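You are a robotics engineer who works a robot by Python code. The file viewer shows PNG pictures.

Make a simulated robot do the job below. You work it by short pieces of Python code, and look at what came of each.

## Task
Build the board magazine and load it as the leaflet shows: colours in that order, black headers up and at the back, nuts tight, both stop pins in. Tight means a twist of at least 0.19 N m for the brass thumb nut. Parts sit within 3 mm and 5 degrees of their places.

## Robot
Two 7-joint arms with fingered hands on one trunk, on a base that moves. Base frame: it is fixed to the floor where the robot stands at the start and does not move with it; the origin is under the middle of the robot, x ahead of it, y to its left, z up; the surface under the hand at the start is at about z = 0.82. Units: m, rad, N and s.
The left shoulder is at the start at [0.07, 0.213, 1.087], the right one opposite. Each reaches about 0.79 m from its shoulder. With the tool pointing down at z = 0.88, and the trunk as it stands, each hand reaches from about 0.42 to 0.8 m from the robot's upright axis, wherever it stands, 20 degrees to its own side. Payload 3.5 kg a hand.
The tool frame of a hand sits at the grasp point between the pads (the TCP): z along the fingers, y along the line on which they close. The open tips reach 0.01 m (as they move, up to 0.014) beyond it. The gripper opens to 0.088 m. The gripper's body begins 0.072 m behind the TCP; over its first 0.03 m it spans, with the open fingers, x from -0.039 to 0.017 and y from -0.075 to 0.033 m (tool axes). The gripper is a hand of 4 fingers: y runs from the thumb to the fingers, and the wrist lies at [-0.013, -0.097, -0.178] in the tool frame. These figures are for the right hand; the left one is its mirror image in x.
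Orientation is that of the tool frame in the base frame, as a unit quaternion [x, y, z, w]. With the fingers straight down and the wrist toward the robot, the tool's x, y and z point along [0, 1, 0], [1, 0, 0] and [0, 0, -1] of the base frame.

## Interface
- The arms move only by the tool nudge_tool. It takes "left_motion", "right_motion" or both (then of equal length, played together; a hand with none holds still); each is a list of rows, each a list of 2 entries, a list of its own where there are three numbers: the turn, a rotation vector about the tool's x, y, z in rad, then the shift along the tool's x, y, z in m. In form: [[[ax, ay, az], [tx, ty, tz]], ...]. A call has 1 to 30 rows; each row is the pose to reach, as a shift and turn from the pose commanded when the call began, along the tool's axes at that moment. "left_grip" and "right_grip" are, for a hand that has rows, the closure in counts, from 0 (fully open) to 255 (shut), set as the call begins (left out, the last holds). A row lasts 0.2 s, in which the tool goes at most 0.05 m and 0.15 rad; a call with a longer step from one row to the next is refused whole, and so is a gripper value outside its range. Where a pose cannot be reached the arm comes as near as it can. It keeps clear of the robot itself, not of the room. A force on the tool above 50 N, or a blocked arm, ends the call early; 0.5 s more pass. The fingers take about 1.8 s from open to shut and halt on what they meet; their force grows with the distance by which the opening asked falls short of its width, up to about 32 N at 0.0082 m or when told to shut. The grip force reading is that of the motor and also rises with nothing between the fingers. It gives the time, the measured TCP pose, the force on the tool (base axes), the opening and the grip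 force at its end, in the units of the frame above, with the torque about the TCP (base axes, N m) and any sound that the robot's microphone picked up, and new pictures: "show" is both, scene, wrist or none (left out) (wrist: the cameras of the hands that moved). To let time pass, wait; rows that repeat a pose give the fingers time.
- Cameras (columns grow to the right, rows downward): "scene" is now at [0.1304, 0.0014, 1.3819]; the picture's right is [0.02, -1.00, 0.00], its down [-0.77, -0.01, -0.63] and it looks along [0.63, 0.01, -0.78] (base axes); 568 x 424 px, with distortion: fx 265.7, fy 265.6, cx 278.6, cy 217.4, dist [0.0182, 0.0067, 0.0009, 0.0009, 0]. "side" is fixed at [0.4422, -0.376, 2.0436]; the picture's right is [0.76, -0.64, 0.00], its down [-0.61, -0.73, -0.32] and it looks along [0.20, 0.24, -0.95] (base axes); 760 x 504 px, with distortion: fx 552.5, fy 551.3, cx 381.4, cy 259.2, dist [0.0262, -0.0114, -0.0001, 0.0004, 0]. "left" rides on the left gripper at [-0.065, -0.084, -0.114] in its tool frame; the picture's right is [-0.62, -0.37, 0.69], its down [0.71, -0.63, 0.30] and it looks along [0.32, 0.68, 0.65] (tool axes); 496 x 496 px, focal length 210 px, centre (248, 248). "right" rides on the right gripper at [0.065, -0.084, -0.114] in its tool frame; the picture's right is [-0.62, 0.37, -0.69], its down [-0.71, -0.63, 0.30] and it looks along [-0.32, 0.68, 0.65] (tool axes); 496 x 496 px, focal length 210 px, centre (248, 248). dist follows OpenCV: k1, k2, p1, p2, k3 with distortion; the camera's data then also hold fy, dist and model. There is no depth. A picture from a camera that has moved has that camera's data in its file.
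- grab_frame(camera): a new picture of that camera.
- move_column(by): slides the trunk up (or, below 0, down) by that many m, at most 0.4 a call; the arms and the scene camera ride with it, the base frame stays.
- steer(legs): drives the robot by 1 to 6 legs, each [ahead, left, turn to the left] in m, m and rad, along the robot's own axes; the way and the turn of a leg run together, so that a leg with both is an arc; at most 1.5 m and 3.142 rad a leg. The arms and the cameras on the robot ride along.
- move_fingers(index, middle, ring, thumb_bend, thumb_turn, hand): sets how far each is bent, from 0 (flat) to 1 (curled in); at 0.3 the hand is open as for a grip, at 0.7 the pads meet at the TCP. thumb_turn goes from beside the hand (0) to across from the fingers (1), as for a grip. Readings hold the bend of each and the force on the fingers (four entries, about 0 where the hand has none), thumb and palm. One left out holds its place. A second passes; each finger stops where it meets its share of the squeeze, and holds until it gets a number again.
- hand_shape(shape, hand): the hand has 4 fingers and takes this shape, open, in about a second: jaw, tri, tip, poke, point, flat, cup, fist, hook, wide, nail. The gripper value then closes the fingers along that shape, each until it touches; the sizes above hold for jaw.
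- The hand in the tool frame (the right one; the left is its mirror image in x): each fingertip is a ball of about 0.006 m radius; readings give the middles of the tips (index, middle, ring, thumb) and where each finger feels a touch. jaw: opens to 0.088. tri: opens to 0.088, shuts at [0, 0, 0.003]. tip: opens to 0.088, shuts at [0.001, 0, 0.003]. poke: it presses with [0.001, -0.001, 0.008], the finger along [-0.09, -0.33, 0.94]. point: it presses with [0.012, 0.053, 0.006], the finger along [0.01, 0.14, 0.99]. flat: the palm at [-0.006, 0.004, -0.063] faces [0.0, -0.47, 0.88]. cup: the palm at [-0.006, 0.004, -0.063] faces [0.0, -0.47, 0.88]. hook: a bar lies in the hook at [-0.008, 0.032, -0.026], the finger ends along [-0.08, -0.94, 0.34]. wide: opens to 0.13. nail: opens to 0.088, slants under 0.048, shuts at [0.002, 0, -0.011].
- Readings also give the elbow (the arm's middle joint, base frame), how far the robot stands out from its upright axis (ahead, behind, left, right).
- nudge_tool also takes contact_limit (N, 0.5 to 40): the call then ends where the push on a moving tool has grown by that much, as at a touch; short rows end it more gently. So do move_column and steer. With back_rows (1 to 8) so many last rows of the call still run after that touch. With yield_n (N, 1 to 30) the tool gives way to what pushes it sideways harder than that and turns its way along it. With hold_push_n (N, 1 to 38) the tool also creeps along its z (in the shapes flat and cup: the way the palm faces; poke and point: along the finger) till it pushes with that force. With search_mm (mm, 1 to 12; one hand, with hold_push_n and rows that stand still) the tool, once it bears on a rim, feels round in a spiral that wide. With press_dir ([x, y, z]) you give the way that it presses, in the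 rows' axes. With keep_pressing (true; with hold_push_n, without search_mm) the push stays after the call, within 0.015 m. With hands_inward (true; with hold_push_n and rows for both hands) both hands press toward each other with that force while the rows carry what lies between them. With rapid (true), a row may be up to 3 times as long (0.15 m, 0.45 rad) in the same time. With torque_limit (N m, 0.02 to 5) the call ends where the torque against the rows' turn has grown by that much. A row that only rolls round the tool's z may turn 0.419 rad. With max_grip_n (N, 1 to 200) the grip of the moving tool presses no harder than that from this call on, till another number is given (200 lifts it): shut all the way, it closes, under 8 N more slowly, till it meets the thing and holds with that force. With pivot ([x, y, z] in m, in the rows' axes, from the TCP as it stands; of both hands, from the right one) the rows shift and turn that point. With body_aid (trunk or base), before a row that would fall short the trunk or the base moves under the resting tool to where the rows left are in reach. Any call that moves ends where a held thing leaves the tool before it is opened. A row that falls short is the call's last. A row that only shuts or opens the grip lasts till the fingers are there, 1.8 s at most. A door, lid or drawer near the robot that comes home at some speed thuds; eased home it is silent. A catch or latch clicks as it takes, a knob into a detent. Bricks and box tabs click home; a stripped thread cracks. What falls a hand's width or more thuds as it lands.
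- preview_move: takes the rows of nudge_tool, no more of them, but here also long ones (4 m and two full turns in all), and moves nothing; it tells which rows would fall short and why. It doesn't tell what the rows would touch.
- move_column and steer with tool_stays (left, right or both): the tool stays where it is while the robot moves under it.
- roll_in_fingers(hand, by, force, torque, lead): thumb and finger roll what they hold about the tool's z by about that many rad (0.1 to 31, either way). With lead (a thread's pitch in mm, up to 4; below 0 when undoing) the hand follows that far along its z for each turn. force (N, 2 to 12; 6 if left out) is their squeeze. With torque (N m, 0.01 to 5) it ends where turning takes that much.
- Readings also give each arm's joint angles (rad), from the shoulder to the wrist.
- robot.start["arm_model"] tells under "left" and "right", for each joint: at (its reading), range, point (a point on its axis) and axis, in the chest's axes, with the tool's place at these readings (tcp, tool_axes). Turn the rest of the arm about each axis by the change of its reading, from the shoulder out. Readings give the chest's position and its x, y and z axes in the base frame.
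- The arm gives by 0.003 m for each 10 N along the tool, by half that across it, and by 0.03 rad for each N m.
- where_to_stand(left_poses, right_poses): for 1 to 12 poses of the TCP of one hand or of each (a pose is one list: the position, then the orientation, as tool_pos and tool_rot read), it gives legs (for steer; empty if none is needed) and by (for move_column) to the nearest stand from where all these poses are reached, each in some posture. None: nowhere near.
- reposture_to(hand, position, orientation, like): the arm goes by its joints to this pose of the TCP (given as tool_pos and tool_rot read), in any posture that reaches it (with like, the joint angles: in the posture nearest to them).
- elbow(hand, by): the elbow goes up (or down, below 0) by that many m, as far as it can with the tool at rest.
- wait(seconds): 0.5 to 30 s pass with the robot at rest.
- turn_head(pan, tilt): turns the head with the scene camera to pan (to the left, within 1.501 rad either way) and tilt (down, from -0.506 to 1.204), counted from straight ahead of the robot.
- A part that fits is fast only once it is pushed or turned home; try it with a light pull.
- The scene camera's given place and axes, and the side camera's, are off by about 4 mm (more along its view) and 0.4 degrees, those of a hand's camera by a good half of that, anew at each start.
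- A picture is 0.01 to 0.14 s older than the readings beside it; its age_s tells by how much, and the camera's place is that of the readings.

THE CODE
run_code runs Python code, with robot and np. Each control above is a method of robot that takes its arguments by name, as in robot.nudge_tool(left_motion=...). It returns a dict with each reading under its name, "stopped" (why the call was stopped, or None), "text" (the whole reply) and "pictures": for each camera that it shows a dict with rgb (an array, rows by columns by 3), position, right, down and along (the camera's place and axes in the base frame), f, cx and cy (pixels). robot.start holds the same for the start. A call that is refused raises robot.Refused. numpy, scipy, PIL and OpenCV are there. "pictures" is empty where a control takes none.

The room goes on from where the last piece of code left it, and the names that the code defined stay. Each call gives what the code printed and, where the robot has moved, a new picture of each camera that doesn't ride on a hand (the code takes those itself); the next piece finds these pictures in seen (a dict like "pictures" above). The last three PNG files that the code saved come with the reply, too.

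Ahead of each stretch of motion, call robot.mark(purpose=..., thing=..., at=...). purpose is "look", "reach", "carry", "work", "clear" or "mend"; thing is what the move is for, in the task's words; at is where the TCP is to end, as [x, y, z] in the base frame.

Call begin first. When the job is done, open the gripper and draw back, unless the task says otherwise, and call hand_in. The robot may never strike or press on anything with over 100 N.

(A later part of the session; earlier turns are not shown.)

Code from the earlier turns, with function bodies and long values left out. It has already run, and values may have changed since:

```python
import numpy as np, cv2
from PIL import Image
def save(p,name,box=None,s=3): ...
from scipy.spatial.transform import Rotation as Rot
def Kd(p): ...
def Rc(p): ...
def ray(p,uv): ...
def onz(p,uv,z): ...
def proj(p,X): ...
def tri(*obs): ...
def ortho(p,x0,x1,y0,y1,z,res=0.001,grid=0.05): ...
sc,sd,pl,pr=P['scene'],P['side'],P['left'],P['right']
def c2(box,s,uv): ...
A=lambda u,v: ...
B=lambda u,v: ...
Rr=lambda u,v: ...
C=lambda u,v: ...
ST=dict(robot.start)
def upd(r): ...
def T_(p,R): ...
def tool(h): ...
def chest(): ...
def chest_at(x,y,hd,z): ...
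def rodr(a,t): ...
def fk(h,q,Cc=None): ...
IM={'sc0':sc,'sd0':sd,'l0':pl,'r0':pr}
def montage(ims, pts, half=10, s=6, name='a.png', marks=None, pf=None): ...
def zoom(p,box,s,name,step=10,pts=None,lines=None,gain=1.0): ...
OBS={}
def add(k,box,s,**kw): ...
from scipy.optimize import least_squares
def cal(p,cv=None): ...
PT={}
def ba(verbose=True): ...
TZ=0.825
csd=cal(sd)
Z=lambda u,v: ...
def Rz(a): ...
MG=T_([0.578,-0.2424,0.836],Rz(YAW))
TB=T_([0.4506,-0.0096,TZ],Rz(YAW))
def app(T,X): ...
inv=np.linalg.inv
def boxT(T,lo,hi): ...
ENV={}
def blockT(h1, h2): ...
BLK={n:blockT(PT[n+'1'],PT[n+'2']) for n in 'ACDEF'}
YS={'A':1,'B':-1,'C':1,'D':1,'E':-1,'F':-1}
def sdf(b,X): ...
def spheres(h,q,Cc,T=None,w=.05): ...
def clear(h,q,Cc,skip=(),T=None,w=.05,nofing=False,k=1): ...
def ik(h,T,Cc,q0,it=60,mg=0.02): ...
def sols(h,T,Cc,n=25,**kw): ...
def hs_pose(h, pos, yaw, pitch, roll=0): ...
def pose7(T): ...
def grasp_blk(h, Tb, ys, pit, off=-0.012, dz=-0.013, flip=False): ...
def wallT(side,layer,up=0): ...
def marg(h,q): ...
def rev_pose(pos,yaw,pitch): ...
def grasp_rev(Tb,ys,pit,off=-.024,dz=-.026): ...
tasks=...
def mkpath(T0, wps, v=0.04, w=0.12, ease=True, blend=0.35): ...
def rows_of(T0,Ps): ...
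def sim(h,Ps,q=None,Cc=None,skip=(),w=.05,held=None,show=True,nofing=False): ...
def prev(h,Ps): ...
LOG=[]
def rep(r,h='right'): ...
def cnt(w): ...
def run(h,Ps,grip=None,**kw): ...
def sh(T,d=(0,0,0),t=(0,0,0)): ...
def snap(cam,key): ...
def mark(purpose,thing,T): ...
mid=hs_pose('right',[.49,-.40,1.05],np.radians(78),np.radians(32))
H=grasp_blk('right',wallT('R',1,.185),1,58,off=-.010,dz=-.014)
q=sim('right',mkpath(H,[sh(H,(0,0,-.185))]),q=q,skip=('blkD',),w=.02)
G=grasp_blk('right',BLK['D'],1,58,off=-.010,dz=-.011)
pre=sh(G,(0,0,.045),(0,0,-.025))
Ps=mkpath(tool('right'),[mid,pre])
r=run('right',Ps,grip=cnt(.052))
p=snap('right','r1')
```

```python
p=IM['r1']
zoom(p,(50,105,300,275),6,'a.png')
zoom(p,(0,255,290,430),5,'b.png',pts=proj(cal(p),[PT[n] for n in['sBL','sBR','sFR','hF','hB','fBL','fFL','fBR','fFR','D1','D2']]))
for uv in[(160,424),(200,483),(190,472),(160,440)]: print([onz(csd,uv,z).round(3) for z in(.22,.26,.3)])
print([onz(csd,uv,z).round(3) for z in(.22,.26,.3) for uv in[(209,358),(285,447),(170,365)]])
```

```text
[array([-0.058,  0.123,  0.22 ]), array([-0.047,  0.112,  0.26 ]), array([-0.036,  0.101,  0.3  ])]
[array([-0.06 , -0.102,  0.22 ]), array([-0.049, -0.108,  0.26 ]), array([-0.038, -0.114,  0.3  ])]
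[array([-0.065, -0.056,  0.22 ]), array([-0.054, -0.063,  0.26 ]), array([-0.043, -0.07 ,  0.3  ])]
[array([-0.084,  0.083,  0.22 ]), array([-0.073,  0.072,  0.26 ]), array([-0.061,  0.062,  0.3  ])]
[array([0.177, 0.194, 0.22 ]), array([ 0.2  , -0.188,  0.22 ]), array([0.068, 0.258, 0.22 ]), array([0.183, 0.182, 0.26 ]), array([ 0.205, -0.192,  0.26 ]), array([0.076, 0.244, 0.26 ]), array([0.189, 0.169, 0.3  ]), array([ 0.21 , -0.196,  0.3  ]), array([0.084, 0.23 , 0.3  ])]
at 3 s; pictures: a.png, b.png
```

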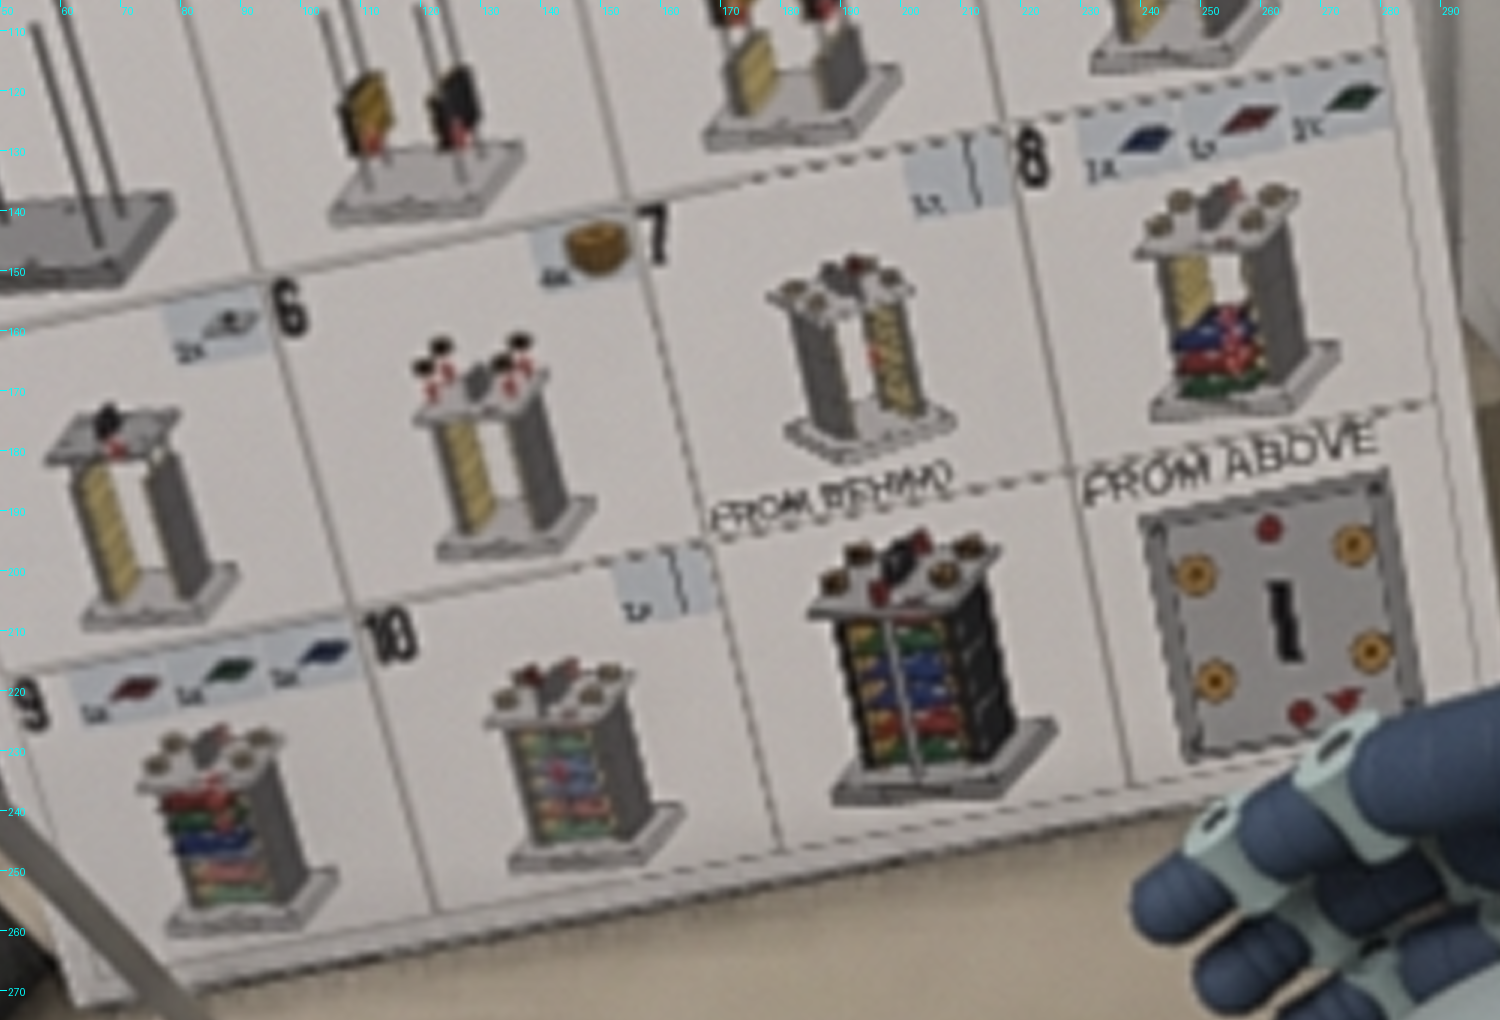

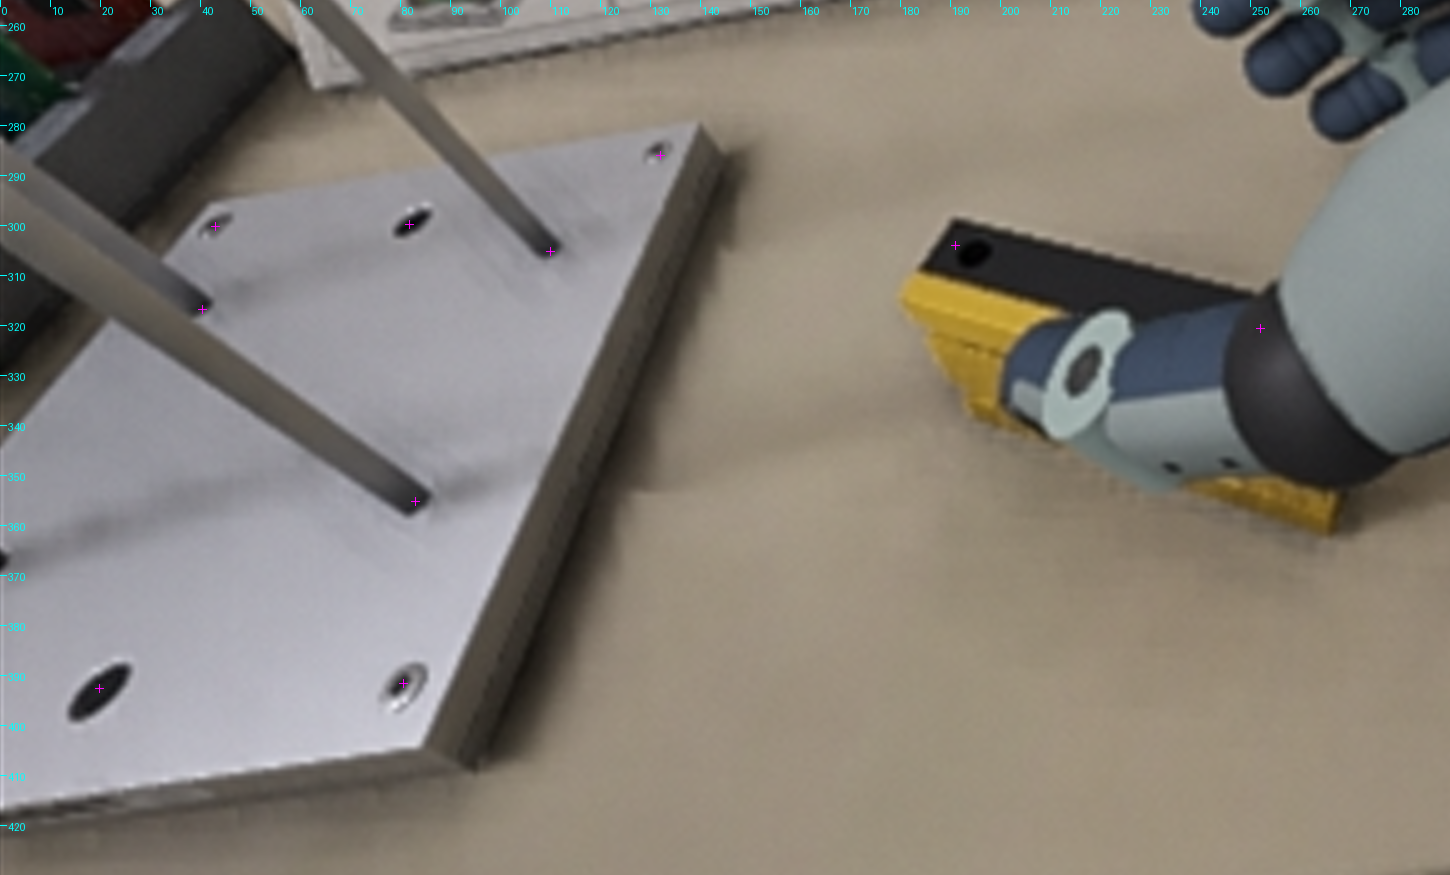

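```python
add('r1',(0,255),5,sBL=(215,224),sBR=(657,151),sFR=(403,686),hF=(99,692),hB=(413,222),fBR=(549,250),fFR=(414,500),D2=(975,253))
ba(False)
csd=cal(sd); csc=cal(sc); cp=cal(p)
Q=lambda u,v:(u/5,255+v/5)
pts={n:onz(cp,Q(*uv),z) for n,uv,z in[('hole',(975,253),.870),('blk',(955,219),.870),('bnd',(919,268),.870),('yel',(900,290),.870),('blk2',(1258,292),.870),('bnd2',(1062,311),.870),('yel2',(1013,331),.87),('ybot',(1335,533),TZ),('ybot2',(970,412),TZ)]}
for n,X in pts.items(): print(n,X,app(inv(BLK['D']),X)*1000)
for n in ['fFL','fBL','fFR','fBR','hF','hB','sFL','sBL','sFR','sBR','tFL','tBL','tFR','tBR']: print(n,app(inv(MG),PT[n])*1000)
def blk_lines(Tb,ys,L=.04,b=.0065,yb=.0065,yy=.012,H=.045):
    out=[]
    for y in(-b,yb,yy): out.append([[-L,y*ys,0],[L,y*ys,0],[L,y*ys,-H],[-L,y*ys,-H],[-L,y*ys,0]])
    for x in(-L,L):
        for z in(0,-H): out.append([[x,-b*ys,z],[x,yy*ys,z]])
    for x in(-.032,.032): out.append([[x+.0035*np.cos(a),.0035*np.sin(a),0] for a in np.linspace(0,2*np.pi,13)])
    return [app(Tb,l) for l in out]
def ov(key,lines,box=None,s=None,name=None,pad=12,gain=1.5,size=700,pts=None):
    p=IM[key]; c=cal(p); L=[proj(c,l) for l in lines]; A_=np.vstack(L)
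    if box is None: box=(int(A_[:,0].min()-pad),int(A_[:,1].min()-pad),int(A_[:,0].max()+pad),int(A_[:,1].max()+pad))
    s=s or max(1,int(size/max(box[2]-box[0],box[3]-box[1]))); print(key,'box',box,'s',s)
    return hcat([zoom(p,box,s,None,gain=gain),zoom(p,box,s,None,lines=L,gain=gain,pts=None if pts is None else proj(c,pts))],name)
def hcat(ims,name=None):
    o=Image.new('RGB',(sum(i.width for i in ims),max(i.height for i in ims)));x=0
    for i in ims:o.paste(i,(x,0));x+=i.width
    if name:o.save(name)
    return o
def vcat(ims,name=None):
    o=Image.new('RGB',(max(i.width for i in ims),sum(i.height for i in ims)));y=0
    for i in ims:o.paste(i,(0,y));y+=i.height
    if name:o.save(name)
    return o
Ls=blk_lines(BLK['D'],1)
vcat([ov('sd0',Ls,pad=6),ov('sc0',Ls,pad=6),ov('r1',Ls,pad=6)],'a.png')
```

```text
rms px 0.1769554230705072
scene [ 0.0004  0.0055  0.0005  0.0035 -0.0015  0.0032] [0.0016 0.0018 0.0023 0.0027 0.0023 0.0023]
side [-0.0024  0.0018 -0.0009  0.0009  0.0004 -0.0059] [0.0029 0.0028 0.0029 0.0024 0.0025 0.0022]
left [ 0.0004 -0.0017  0.0001  0.0015 -0.0011 -0.0008] [0.0016 0.0016 0.002  0.0025 0.0025 0.0021]
right [-0.0002 -0.0007  0.0009  0.0029 -0.0009  0.0004] [0.0011 0.0013 0.0021 0.0022 0.0024 0.0023]
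hole [ 0.5726 -0.423   0.87  ] [27.2788  1.5248  0.    ]
blk [ 0.5815 -0.4169  0.87  ] [36.215  -4.4912  0.    ]
bnd [ 0.5703 -0.412   0.87  ] [36.6355  7.6842  0.    ]
yel [ 0.5657 -0.4093  0.87  ] [37.3853 13.0161  0.    ]
blk2 [ 0.558  -0.4792  0.87  ] [-30.3285  -5.6776   0.    ]
bnd2 [ 0.5578 -0.4427  0.87  ] [3.476  8.0219 0.    ]
yel2 [ 0.5545 -0.4339  0.87  ] [10.4313 14.2751  0.    ]
ybot [ 0.5344 -0.4868  0.825 ] [-46.177   13.3821 -45.    ]
ybot2 [ 0.5646 -0.4086  0.825 ] [ 37.66    14.2502 -45.    ]
fFL [-33.5591  47.327    0.5967]
fBL [30.6483 47.25   -0.2802]
fFR [-33.2416 -48.8182   0.7739]
fBR [ 30.9459 -48.5495   0.0355]
hF [-61.8761  -0.3722  -0.3491]
hB [49.5296 -0.1324 -0.5817]
sFL [-68.3613  64.8888  -0.1886]
sBL [60.5262 64.773   0.8075]
sFR [-68.9663 -66.5761  -0.0014]
sBR [ 60.5743 -66.7321   0.305 ]
tFL [-31.1516  45.9114 160.4196]
tBL [ 28.2174  47.5302 166.4152]
tFR [-33.2597 -47.8331 163.9836]
tBR [ 30.5465 -48.4322 162.4443]
sd0 box (432, 402, 469, 457) s 12
sc0 box (430, 199, 487, 237) s 12
r1 box (172, 290, 273, 364) s 6
at 3 s; pictures: a.png
```

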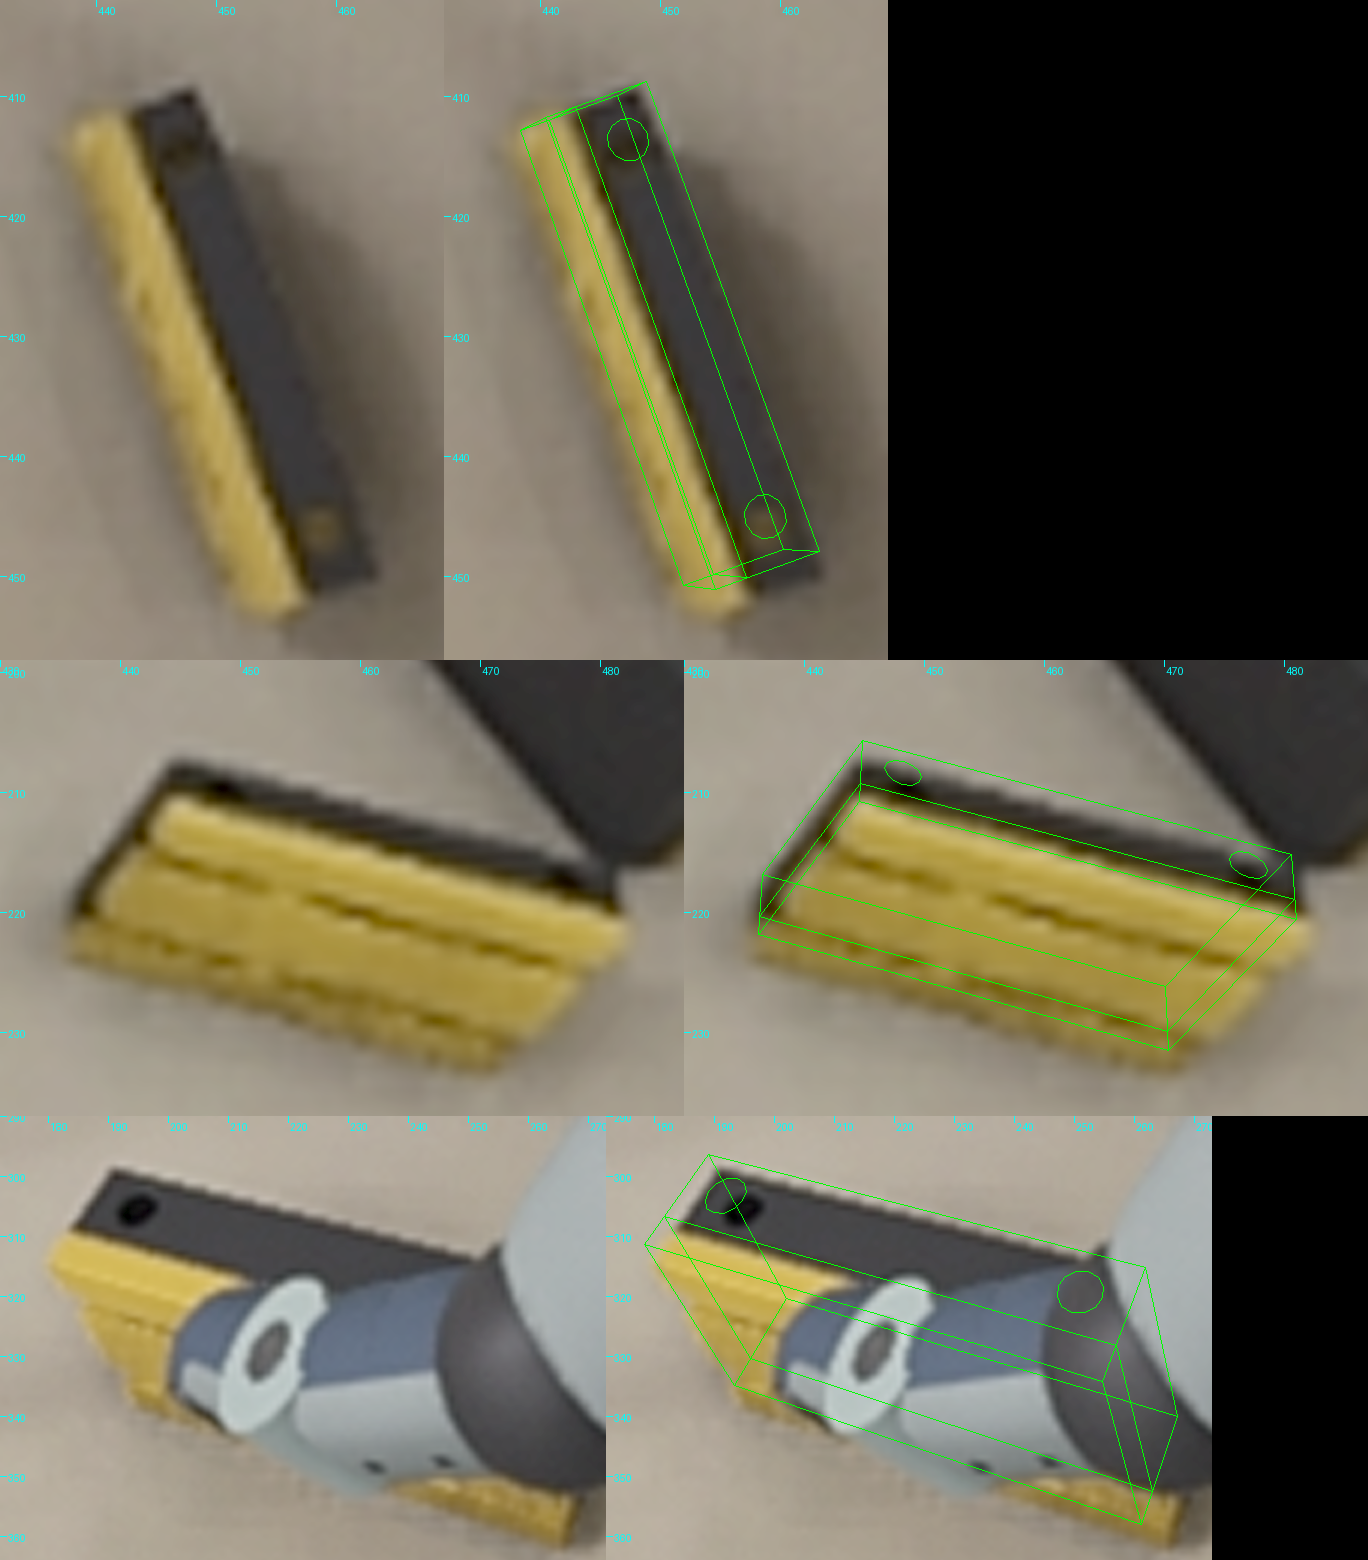

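```python
from scipy.ndimage import map_coordinates
def samp(p,uv):
    im=p.setdefault('f32',p['rgb'].astype(np.float32))
    return np.stack([map_coordinates(im[...,c],[uv[...,1],uv[...,0]],order=1,mode='nearest') for c in range(3)],-1)
def isyel(c): return (c[...,0]>1.75*c[...,2]+5)&(c[...,1]>1.4*c[...,2])&(c[...,0]>60)
def isblk(c): return (c.max(-1)<72)&(np.abs(c[...,2]-c[...,0])<9)
DIM=dict(L=.042,b=.0062,yb=.0062,yy=.012,H=.0445)
def blk_edges(Tb,ys,cpos,D):
    # silhouette edges and the black/yellow line; each (a,b,class inside,class outside)
    L,b,yb,yy,H=D['L'],D['b'],D['yb'],D['yy'],D['H']; c=app(inv(Tb),cpos)*[1,ys,1]; E=[]
    vis={'x+':c[0]>L,'x-':c[0]<-L,'y+':c[1]>yy,'y-':c[1]<-b,'z+':c[2]>0,'z-':c[2]<-H}
    X={'x+':L,'x-':-L,'y+':yy,'y-':-b,'z+':0,'z-':-H}
    for fx in('x+','x-'):
        for fy in('y+','y-'):
            if vis[fx]!=vis[fy]: E.append(([X[fx],X[fy],0],[X[fx],X[fy],-H],'Y' if fy=='y+' else 'K','o',fx+fy))
        for fz in('z+','z-'):
            if vis[fx]!=vis[fz]: E.append(([X[fx],-b,X[fz]],[X[fx],yb,X[fz]],'K','o',fx+fz))
    for fy in('y+','y-'):
        for fz in('z+','z-'):
            if vis[fy]!=vis[fz]: E.append(([-L,X[fy],X[fz]],[L,X[fy],X[fz]],'Y' if fy=='y+' else 'K','o',fy+fz))
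    if vis['z+']: E.append(([-L,yb,0],[L,yb,0],'K','Y','bnd'))
    return [(app(Tb,np.array(a)*[1,ys,1]),app(Tb,np.array(b_)*[1,ys,1]),ci,co,nm) for a,b_,ci,co,nm in E]
def find_edges(p,c,E,cen,r):
    out=[]
    for ei,(a,b,ci,co,nm) in enumerate(E):
        ua,ub=proj(c,[a,b]); Lp=np.linalg.norm(ub-ua)
        if Lp<4 or Lp>600: continue
        n=np.array([-(ub-ua)[1],(ub-ua)[0]])/Lp; uc=proj(c,cen(nm))[0]
        if n@(ua-uc)<0: n=-n
        m=min(.4,2.0/Lp)
        for t in np.linspace(m,1-m,max(2,int(Lp/2))):
            u=proj(c,a*(1-t)+b*t)[0]
            if not(3<u[0]<p['rgb'].shape[1]-4 and 3<u[1]<p['rgb'].shape[0]-4): continue
            ss=np.arange(-r-2,r+2.01,.25); C=samp(p,u+ss[:,None]*n)
            sig=C.mean(1) if ci=='K' else -(C[:,0]+C[:,1])/2+C[:,2]*1.25
            g=np.convolve(sig,[1,1,1,0,-1,-1,-1],'same'); g[:8]=0; g[-8:]=0
            i=g.argmax()
            if g[i]<30 or i<=8 or i>=len(g)-9: continue
            cin,cout=C[max(i-6,0)],C[min(i+6,len(C)-1)]
            if not(isblk(cin) if ci=='K' else isyel(cin)): continue
            if co=='Y' and not isyel(cout): continue
            if co=='o' and (isyel(cout) or cout[2]>cout[0]+8 or cout[1]>cout[0]+8 or cout.max()<55): continue
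            lo,hi=max(i-4,0),i+5; w_=np.maximum(g[lo:hi]-.5*g[i],0)
            out.append((nm,t,u+n*(w_@ss[lo:hi]/w_.sum()),n))
    return out
def fit_blk(keys,T0,ys,dof=(0,1,5),dims=(),holes=None,rs=(4,2,1.5),prior=None,rel=False,quiet=False):
    # rel: T0 is given in the tool frame, each picture carries its tool pose
    T=T0.copy(); D=dict(DIM)
    def mk(x):
        v=np.zeros(6); v[list(dof)]=x[:len(dof)]; D2=dict(D)
        for i,d in enumerate(dims): D2[d]=D[d]+x[len(dof)+i]
        return T@T_(v[:3],Rot.from_rotvec(v[3:]).as_matrix()),D2
    W=lambda k,T:(IM[k]['tool']@T if rel else T)
    cs={k:cal(IM[k]) for k in keys}
    for r in rs:
        M={}
        for k in keys:
            Tw=W(k,T); rr=r if IM[k]['cam'] in('left','right') else max(1.25,r/2)
            M[k]=find_edges(IM[k],cs[k],blk_edges(Tw,ys,cs[k]['position'],D),lambda nm:app(Tw,[0,0,0] if nm=='bnd' else [0,.003*ys,-.022]),rr)
        def res(x):
            T2,D2=mk(x); o=[]
            for k in keys:
                Tw=W(k,T2); E={e[4]:e for e in blk_edges(Tw,ys,app(Tw@inv(W(k,T)),cs[k]['position']),D2)}
                mm=[m for m in M[k]]
                if mm:
                    X=[(E[nm][0]*(1-t)+E[nm][1]*t) if nm in E else app(Tw,[0,0,0]) for nm,t,u,n in mm]
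                    o+=list(np.sum((proj(cs[k],X)-np.array([m[2] for m in mm]))*np.array([m[3] for m in mm]),1)/.5)
            for (k,sx),uv in (holes or {}).items(): o+=list((proj(cs[k],app(W(k,T2),[.032*sx,0,0]))[0]-uv)/.1)
            if prior is not None:
                Ee=inv(T0)@T2; o+=list(np.concatenate([Ee[:3,3],Rot.from_matrix(Ee[:3,:3]).as_rotvec()])/np.array(prior))
            return np.array(o)
        s=least_squares(res,np.zeros(len(dof)+len(dims)),loss='soft_l1',x_scale=.001,diff_step=None); T,D=mk(s.x)
    try: sdv=np.sqrt(np.diag(np.linalg.inv(s.jac.T@s.jac)))*1000
    except Exception: sdv=None
    E=inv(T0)@T
    if not quiet: print('n',{k:len(M[k]) for k in keys},'rms',round(float(np.sqrt(np.mean(s.fun**2))*.5),2),'shift mm',(E[:3,3]*1000).round(2),'rot deg',np.degrees(Rot.from_matrix(E[:3,:3]).as_rotvec()).round(2),'sd',None if sdv is None else sdv.round(2),{d:round(D[d]*1000,2) for d in dims})
    fit_blk.M=M; fit_blk.D=D
    return T
def blk_lines(Tb,ys,D=None):
    D=D or DIM; L,b,yb,yy,H=D['L'],D['b'],D['yb'],D['yy'],D['H']; out=[]
    for y in(-b,yy): out.append([[-L,y*ys,0],[L,y*ys,0],[L,y*ys,-H],[-L,y*ys,-H],[-L,y*ys,0]])
    out.append([[-L,yb*ys,0],[L,yb*ys,0]])
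    for x in(-L,L):
        for z in(0,-H): out.append([[x,-b*ys,z],[x,yy*ys,z]])
    for x in(-.032,.032): out.append([[x+.0032*np.cos(a),.0032*np.sin(a),0] for a in np.linspace(0,2*np.pi,13)])
    return [app(Tb,l) for l in out]
T0=BLK['D']@T_([-.0045,.0013,0],np.eye(3))
Td=fit_blk(['sd0','sc0','r0','r1'],T0,1,dof=(0,1,2,5),dims=('L','b','yb','yy','H'),holes={('r1',1):OBS[('r1','D2')]})
Ls=blk_lines(Td,1,fit_blk.D)
vcat([ov('sd0',Ls,pad=6),ov('sc0',Ls,pad=6),ov('r1',Ls,pad=6)],'a.png')
for n,ks in(('A',['sd0','sc0','l0']),('B',['sd0','sc0','l0','r0']),('C',['sd0','sc0','l0']),('E',['sd0','sc0','r0'])):
    fit_blk(ks,BLK[n],YS[n],dof=(0,1,2,5),dims=('L','b','yb','yy','H'))
```

```text
n {'sd0': 23, 'sc0': 32, 'r0': 34, 'r1': 68} rms 0.31 shift mm [ 1.65 -1.6  -2.57] rot deg [0.   0.   0.86] sd [  0.27   0.22   0.4    1.06   0.34   0.15 756.62   0.25   0.56] {'L': np.float64(41.67), 'b': np.float64(6.33), 'yb': np.float64(-2177.04), 'yy': np.float64(12.91), 'H': np.float64(48.92)}
sd0 box (431, 99, 1288, 459) s 1
sc0 box (429, -10, 488, 239) s 2
r1 box (173, 77, 352, 368) s 2
n {'sd0': 4, 'sc0': 18, 'l0': 30} rms 0.13 shift mm [ -3.93 718.97   0.4 ] rot deg [0.   0.   0.26] sd None {'L': np.float64(41.78), 'b': np.float64(726.07), 'yb': np.float64(1507.87), 'yy': np.float64(-331.02), 'H': np.float64(51.21)}
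code19:74: RuntimeWarning: invalid value encountered in sqrt
  try: sdv=np.sqrt(np.diag(np.linalg.inv(s.jac.T@s.jac)))*1000
n {'sd0': 14, 'sc0': 9, 'l0': 21, 'r0': 33} rms 0.36 shift mm [ -3.54 715.45   1.01] rot deg [0.   0.   0.02] sd [ nan  nan 0.75 4.42 0.61  nan  nan  nan 5.2 ] {'L': np.float64(40.12), 'b': np.float64(-784.13), 'yb': np.float64(281.36), 'yy': np.float64(728.12), 'H': np.float64(281.88)}
n {'sd0': 25, 'sc0': 18, 'l0': 29} rms 0.24 shift mm [ -2.16 205.48   1.91] rot deg [0.   0.   0.37] sd [  19465.1  7369004.69       1.63      10.13       0.75 7369030.13 7369335.72 7369030.21       1.61] {'L': np.float64(41.42), 'b': np.float64(216.04), 'yb': np.float64(1669.34), 'yy': np.float64(-194.47), 'H': np.float64(48.7)}
n {'sd0': 22, 'sc0': 37, 'r0': 29} rms 0.15 shift mm [ -1.47 -13.26  -2.06] rot deg [ 0.    0.   -0.62] sd None {'L': np.float64(41.34), 'b': np.float64(19.71), 'yb': np.float64(-16.96), 'yy': np.float64(1.34), 'H': np.float64(47.82)}
at 3 s; pictures: a.png
```

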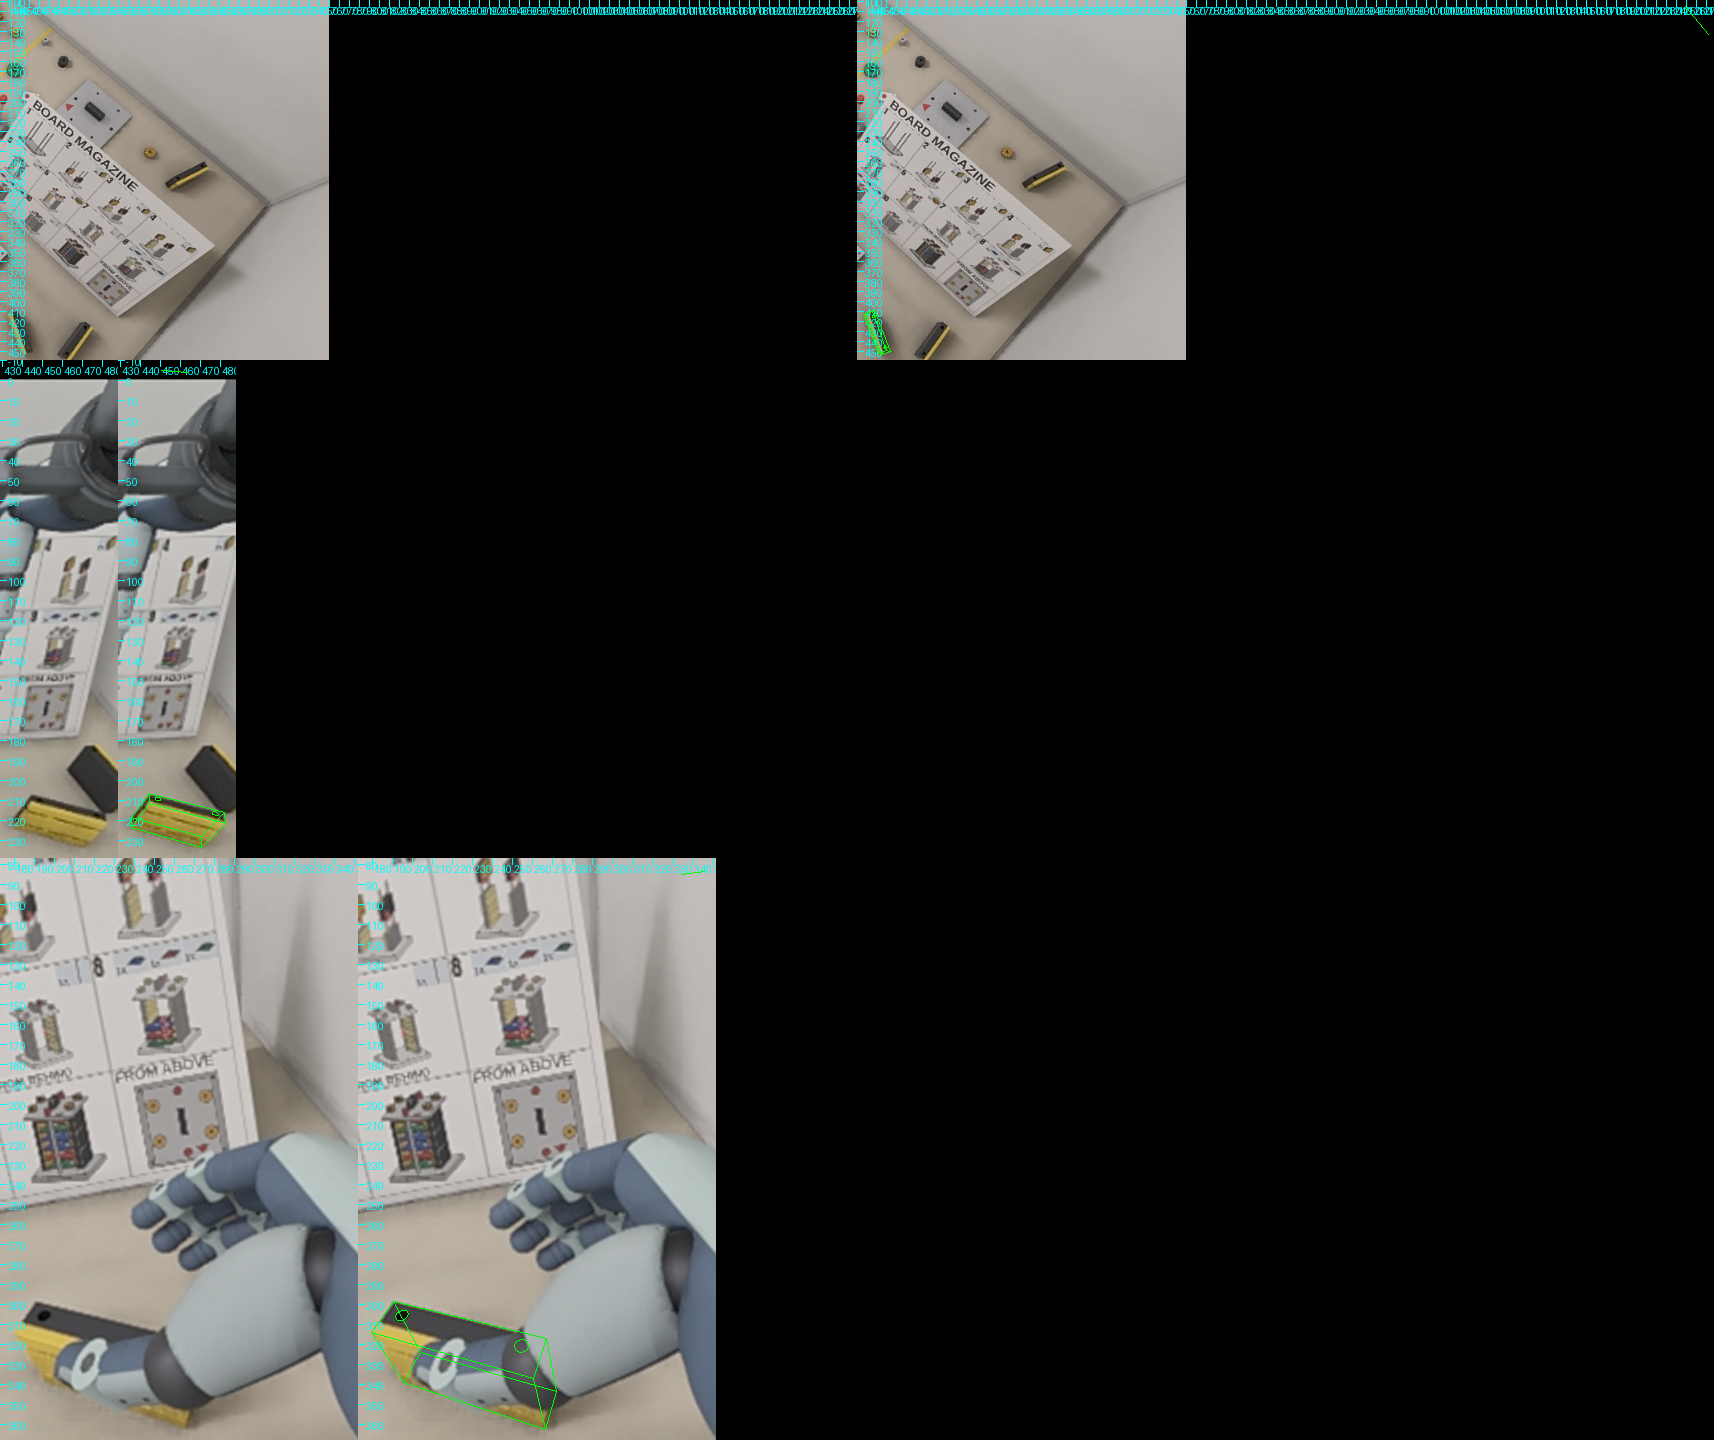

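```python
from collections import Counter
DIM.update(L=.0417,b=.0062,yb=.0062,yy=.0122,H=.048)
T0=BLK['D']@T_([-.003,0,-.002],np.eye(3))
Td=fit_blk(['sd0','sc0','r0','r1'],T0,1,dof=(0,1,2,5),dims=('L','b','yy','H'),holes={('r1',1):OBS[('r1','D2')]})
for k,m in fit_blk.M.items(): print(k,Counter(x[0] for x in m))
print(samp(IM['r1'],np.array([[200,306.],[200,310],[200,312],[200,314],[200,316]])))
Ls=blk_lines(Td,1,fit_blk.D)
vcat([ov('sd0',Ls,pad=6),ov('sc0',Ls,pad=6),ov('r1',Ls,pad=6)],'a.png')
print(Td)
```

```text
n {'sd0': 30, 'sc0': 31, 'r0': 32, 'r1': 71} rms 0.29 shift mm [ 0.58 -0.43 -1.18] rot deg [0.   0.   0.53] sd [0.22 0.2  0.34 2.96 0.21 0.17 0.21 0.51] {'L': np.float64(41.74), 'b': np.float64(6.52), 'yy': np.float64(12.99), 'H': np.float64(48.31)}
sd0 Counter({'y+z-': 19, 'y-z+': 5, 'x+z+': 3, 'x-z+': 3})
sc0 Counter({'y+z-': 18, 'x-y+': 8, 'y-z+': 4, 'bnd': 1})
r0 Counter({'y+z-': 12, 'y-z+': 11, 'x-y+': 7, 'x-z+': 2})
r1 Counter({'y-z+': 34, 'y+z-': 17, 'x+y+': 13, 'x+z+': 5, 'x-y-': 2})
[[ 36.  35.  38.]
 [ 39.  38.  39.]
 [ 38.  33.  26.]
 [146. 123.  64.]
 [196. 163.  60.]]
sd0 box (431, 403, 470, 459) s 12
sc0 box (429, 200, 488, 239) s 11
r1 box (173, 292, 277, 368) s 6
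[[ 0.3613 -0.9325  0.      0.5634]
 [ 0.9325  0.3613  0.     -0.4513]
 [ 0.      0.      1.      0.8668]
 [ 0.      0.      0.      1.    ]]
at 3 s; pictures: a.png
```

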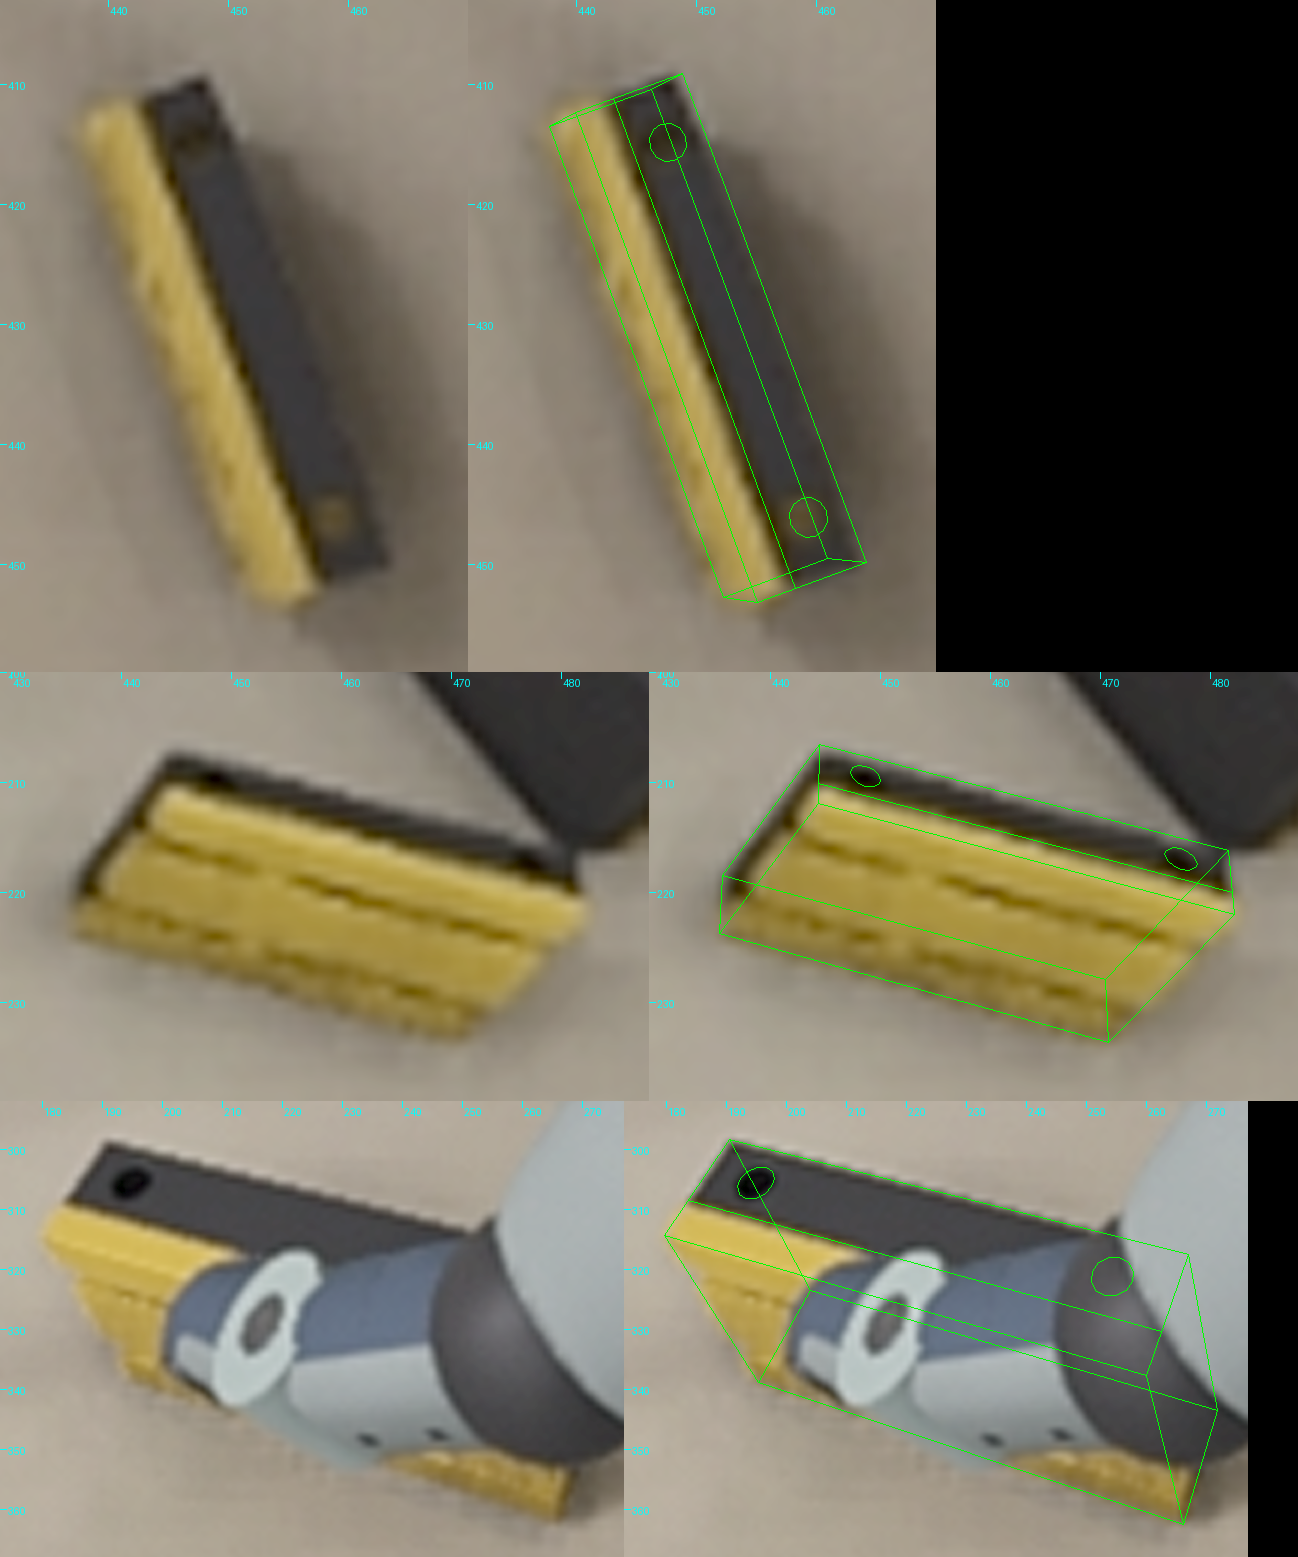

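```python
def isblk(c): return (c.max(-1)<72)&((c[...,2]-c[...,0])<9)
DIM.update(L=.0418,b=.0063,yb=.0063,yy=.0125,H=.048); TZ=0.82; BH=.048
ENV['table']=boxT(TB,[0,-.65,-.045],[.7,.65,-.005])
Td=fit_blk(['sd0','sc0','r0','r1'],Td,1,dof=(0,1,2,5),holes={('r1',1):OBS[('r1','D2')]})
BLK['D']=Td; print(Td[:3,3])
G=grasp_blk('right',Td,1,58,off=-.010,dz=-.013)
Ps=mkpath(tool('right'),[G],v=.025); sim('right',Ps,skip=('blkD',))
r=run('right',Ps)
Z6=[[[0,0,0],[0,0,0]]]
def grip(c,**kw): return rep(robot.nudge_tool(right_motion=Z6,right_grip=c,**kw))
snap('right','r2')
r=grip(255); print(r['right_fingertips'],r['right_bend'])
p=snap('right','r3')
Ls=blk_lines(Td,1)
vcat([ov('r2',Ls,pad=20),ov('r3',Ls,pad=20)],'a.png')
```

```text
n {'sd0': 52, 'sc0': 68, 'r0': 48, 'r1': 89} rms 0.41 shift mm [-0.23  0.5   0.18] rot deg [ 0.    0.   -0.22] sd [0.16 0.11 0.22 2.52] {}
[ 0.5629 -0.4513  0.867 ]
5 rows; ik err 0.0000; margin 0.82; q [ 1.8   1.3   0.64  1.22 -0.32 -0.55 -0.28] elbow [ 0.167 -0.494  1.084] 
   [(0.006, 'table', 'finger', 4), (0.015, 'blkE', 'finger', 3), (0.049, 'wallR', 'wrist', 0), (0.118, 'base', 'finger', 4), (0.141, 'leaflet', 'finger', 4), (0.156, 'rodFR', 'finger', 1)]
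t 4.7 stopped: None | pos [0.5556, -0.4593, 0.8523] F [-0.1, -0.1, 0.2] M [-0.02, -0.01, -0.01] w 0.0514 ff 0.0
  q [1.819, 1.318, 0.62, 1.241, -0.318, -0.541, -0.291] elbow [0.1643, -0.4939, 1.0841] chest [0.0028, -0.0009, 1.0855] fingers [0.0, 0.0, 0.0, 0.0, 0.1, 0.1]
  extra {"right joints allow a turn about the tool's z of": [1.92, -0.524]}
  err mm [-0.8405  0.2394 -1.7038] deg [ 0.2676  0.0327 -0.2795]
t 7.0 stopped: None | pos [0.5555, -0.4595, 0.8522] F [0.7, 0.1, 0.4] M [0.03, -0.03, 0.01] w 0.0117 ff 32.5
  q [1.817, 1.318, 0.621, 1.241, -0.318, -0.541, -0.29] elbow [0.1643, -0.4939, 1.0841] chest [0.0027, -0.0009, 1.0855] fingers [20.2, 7.0, 3.4, 0.1, 30.4, 0.0]
  extra {'left_mean force': [-0.15, 0.02, 0.1], 'right_mean force': [0.45, -0.16, 0.05], 'right_touch': [[0.0049, 0.0097, 0.0041], [-0.0089, 0.0071, 0.0023], [-0.0218, 0.0047, 0.0], [0.003, -0.0106, 0.0021]], "right joints allow a turn about the tool's z of": [1.92, -0.524]}
[[0.005, 0.0121, 0.0039], [-0.0085, 0.01, 0.0032], [-0.0227, 0.0088, -0.0007], [0.0034, -0.0143, 0.002]] [0.64, 0.67, 0.68, 0.61, 0.99]
r2 box (146, 232, 306, 352) s 4
r3 box (146, 232, 306, 352) s 4
at 7 s; pictures: scene, side, a.png
```

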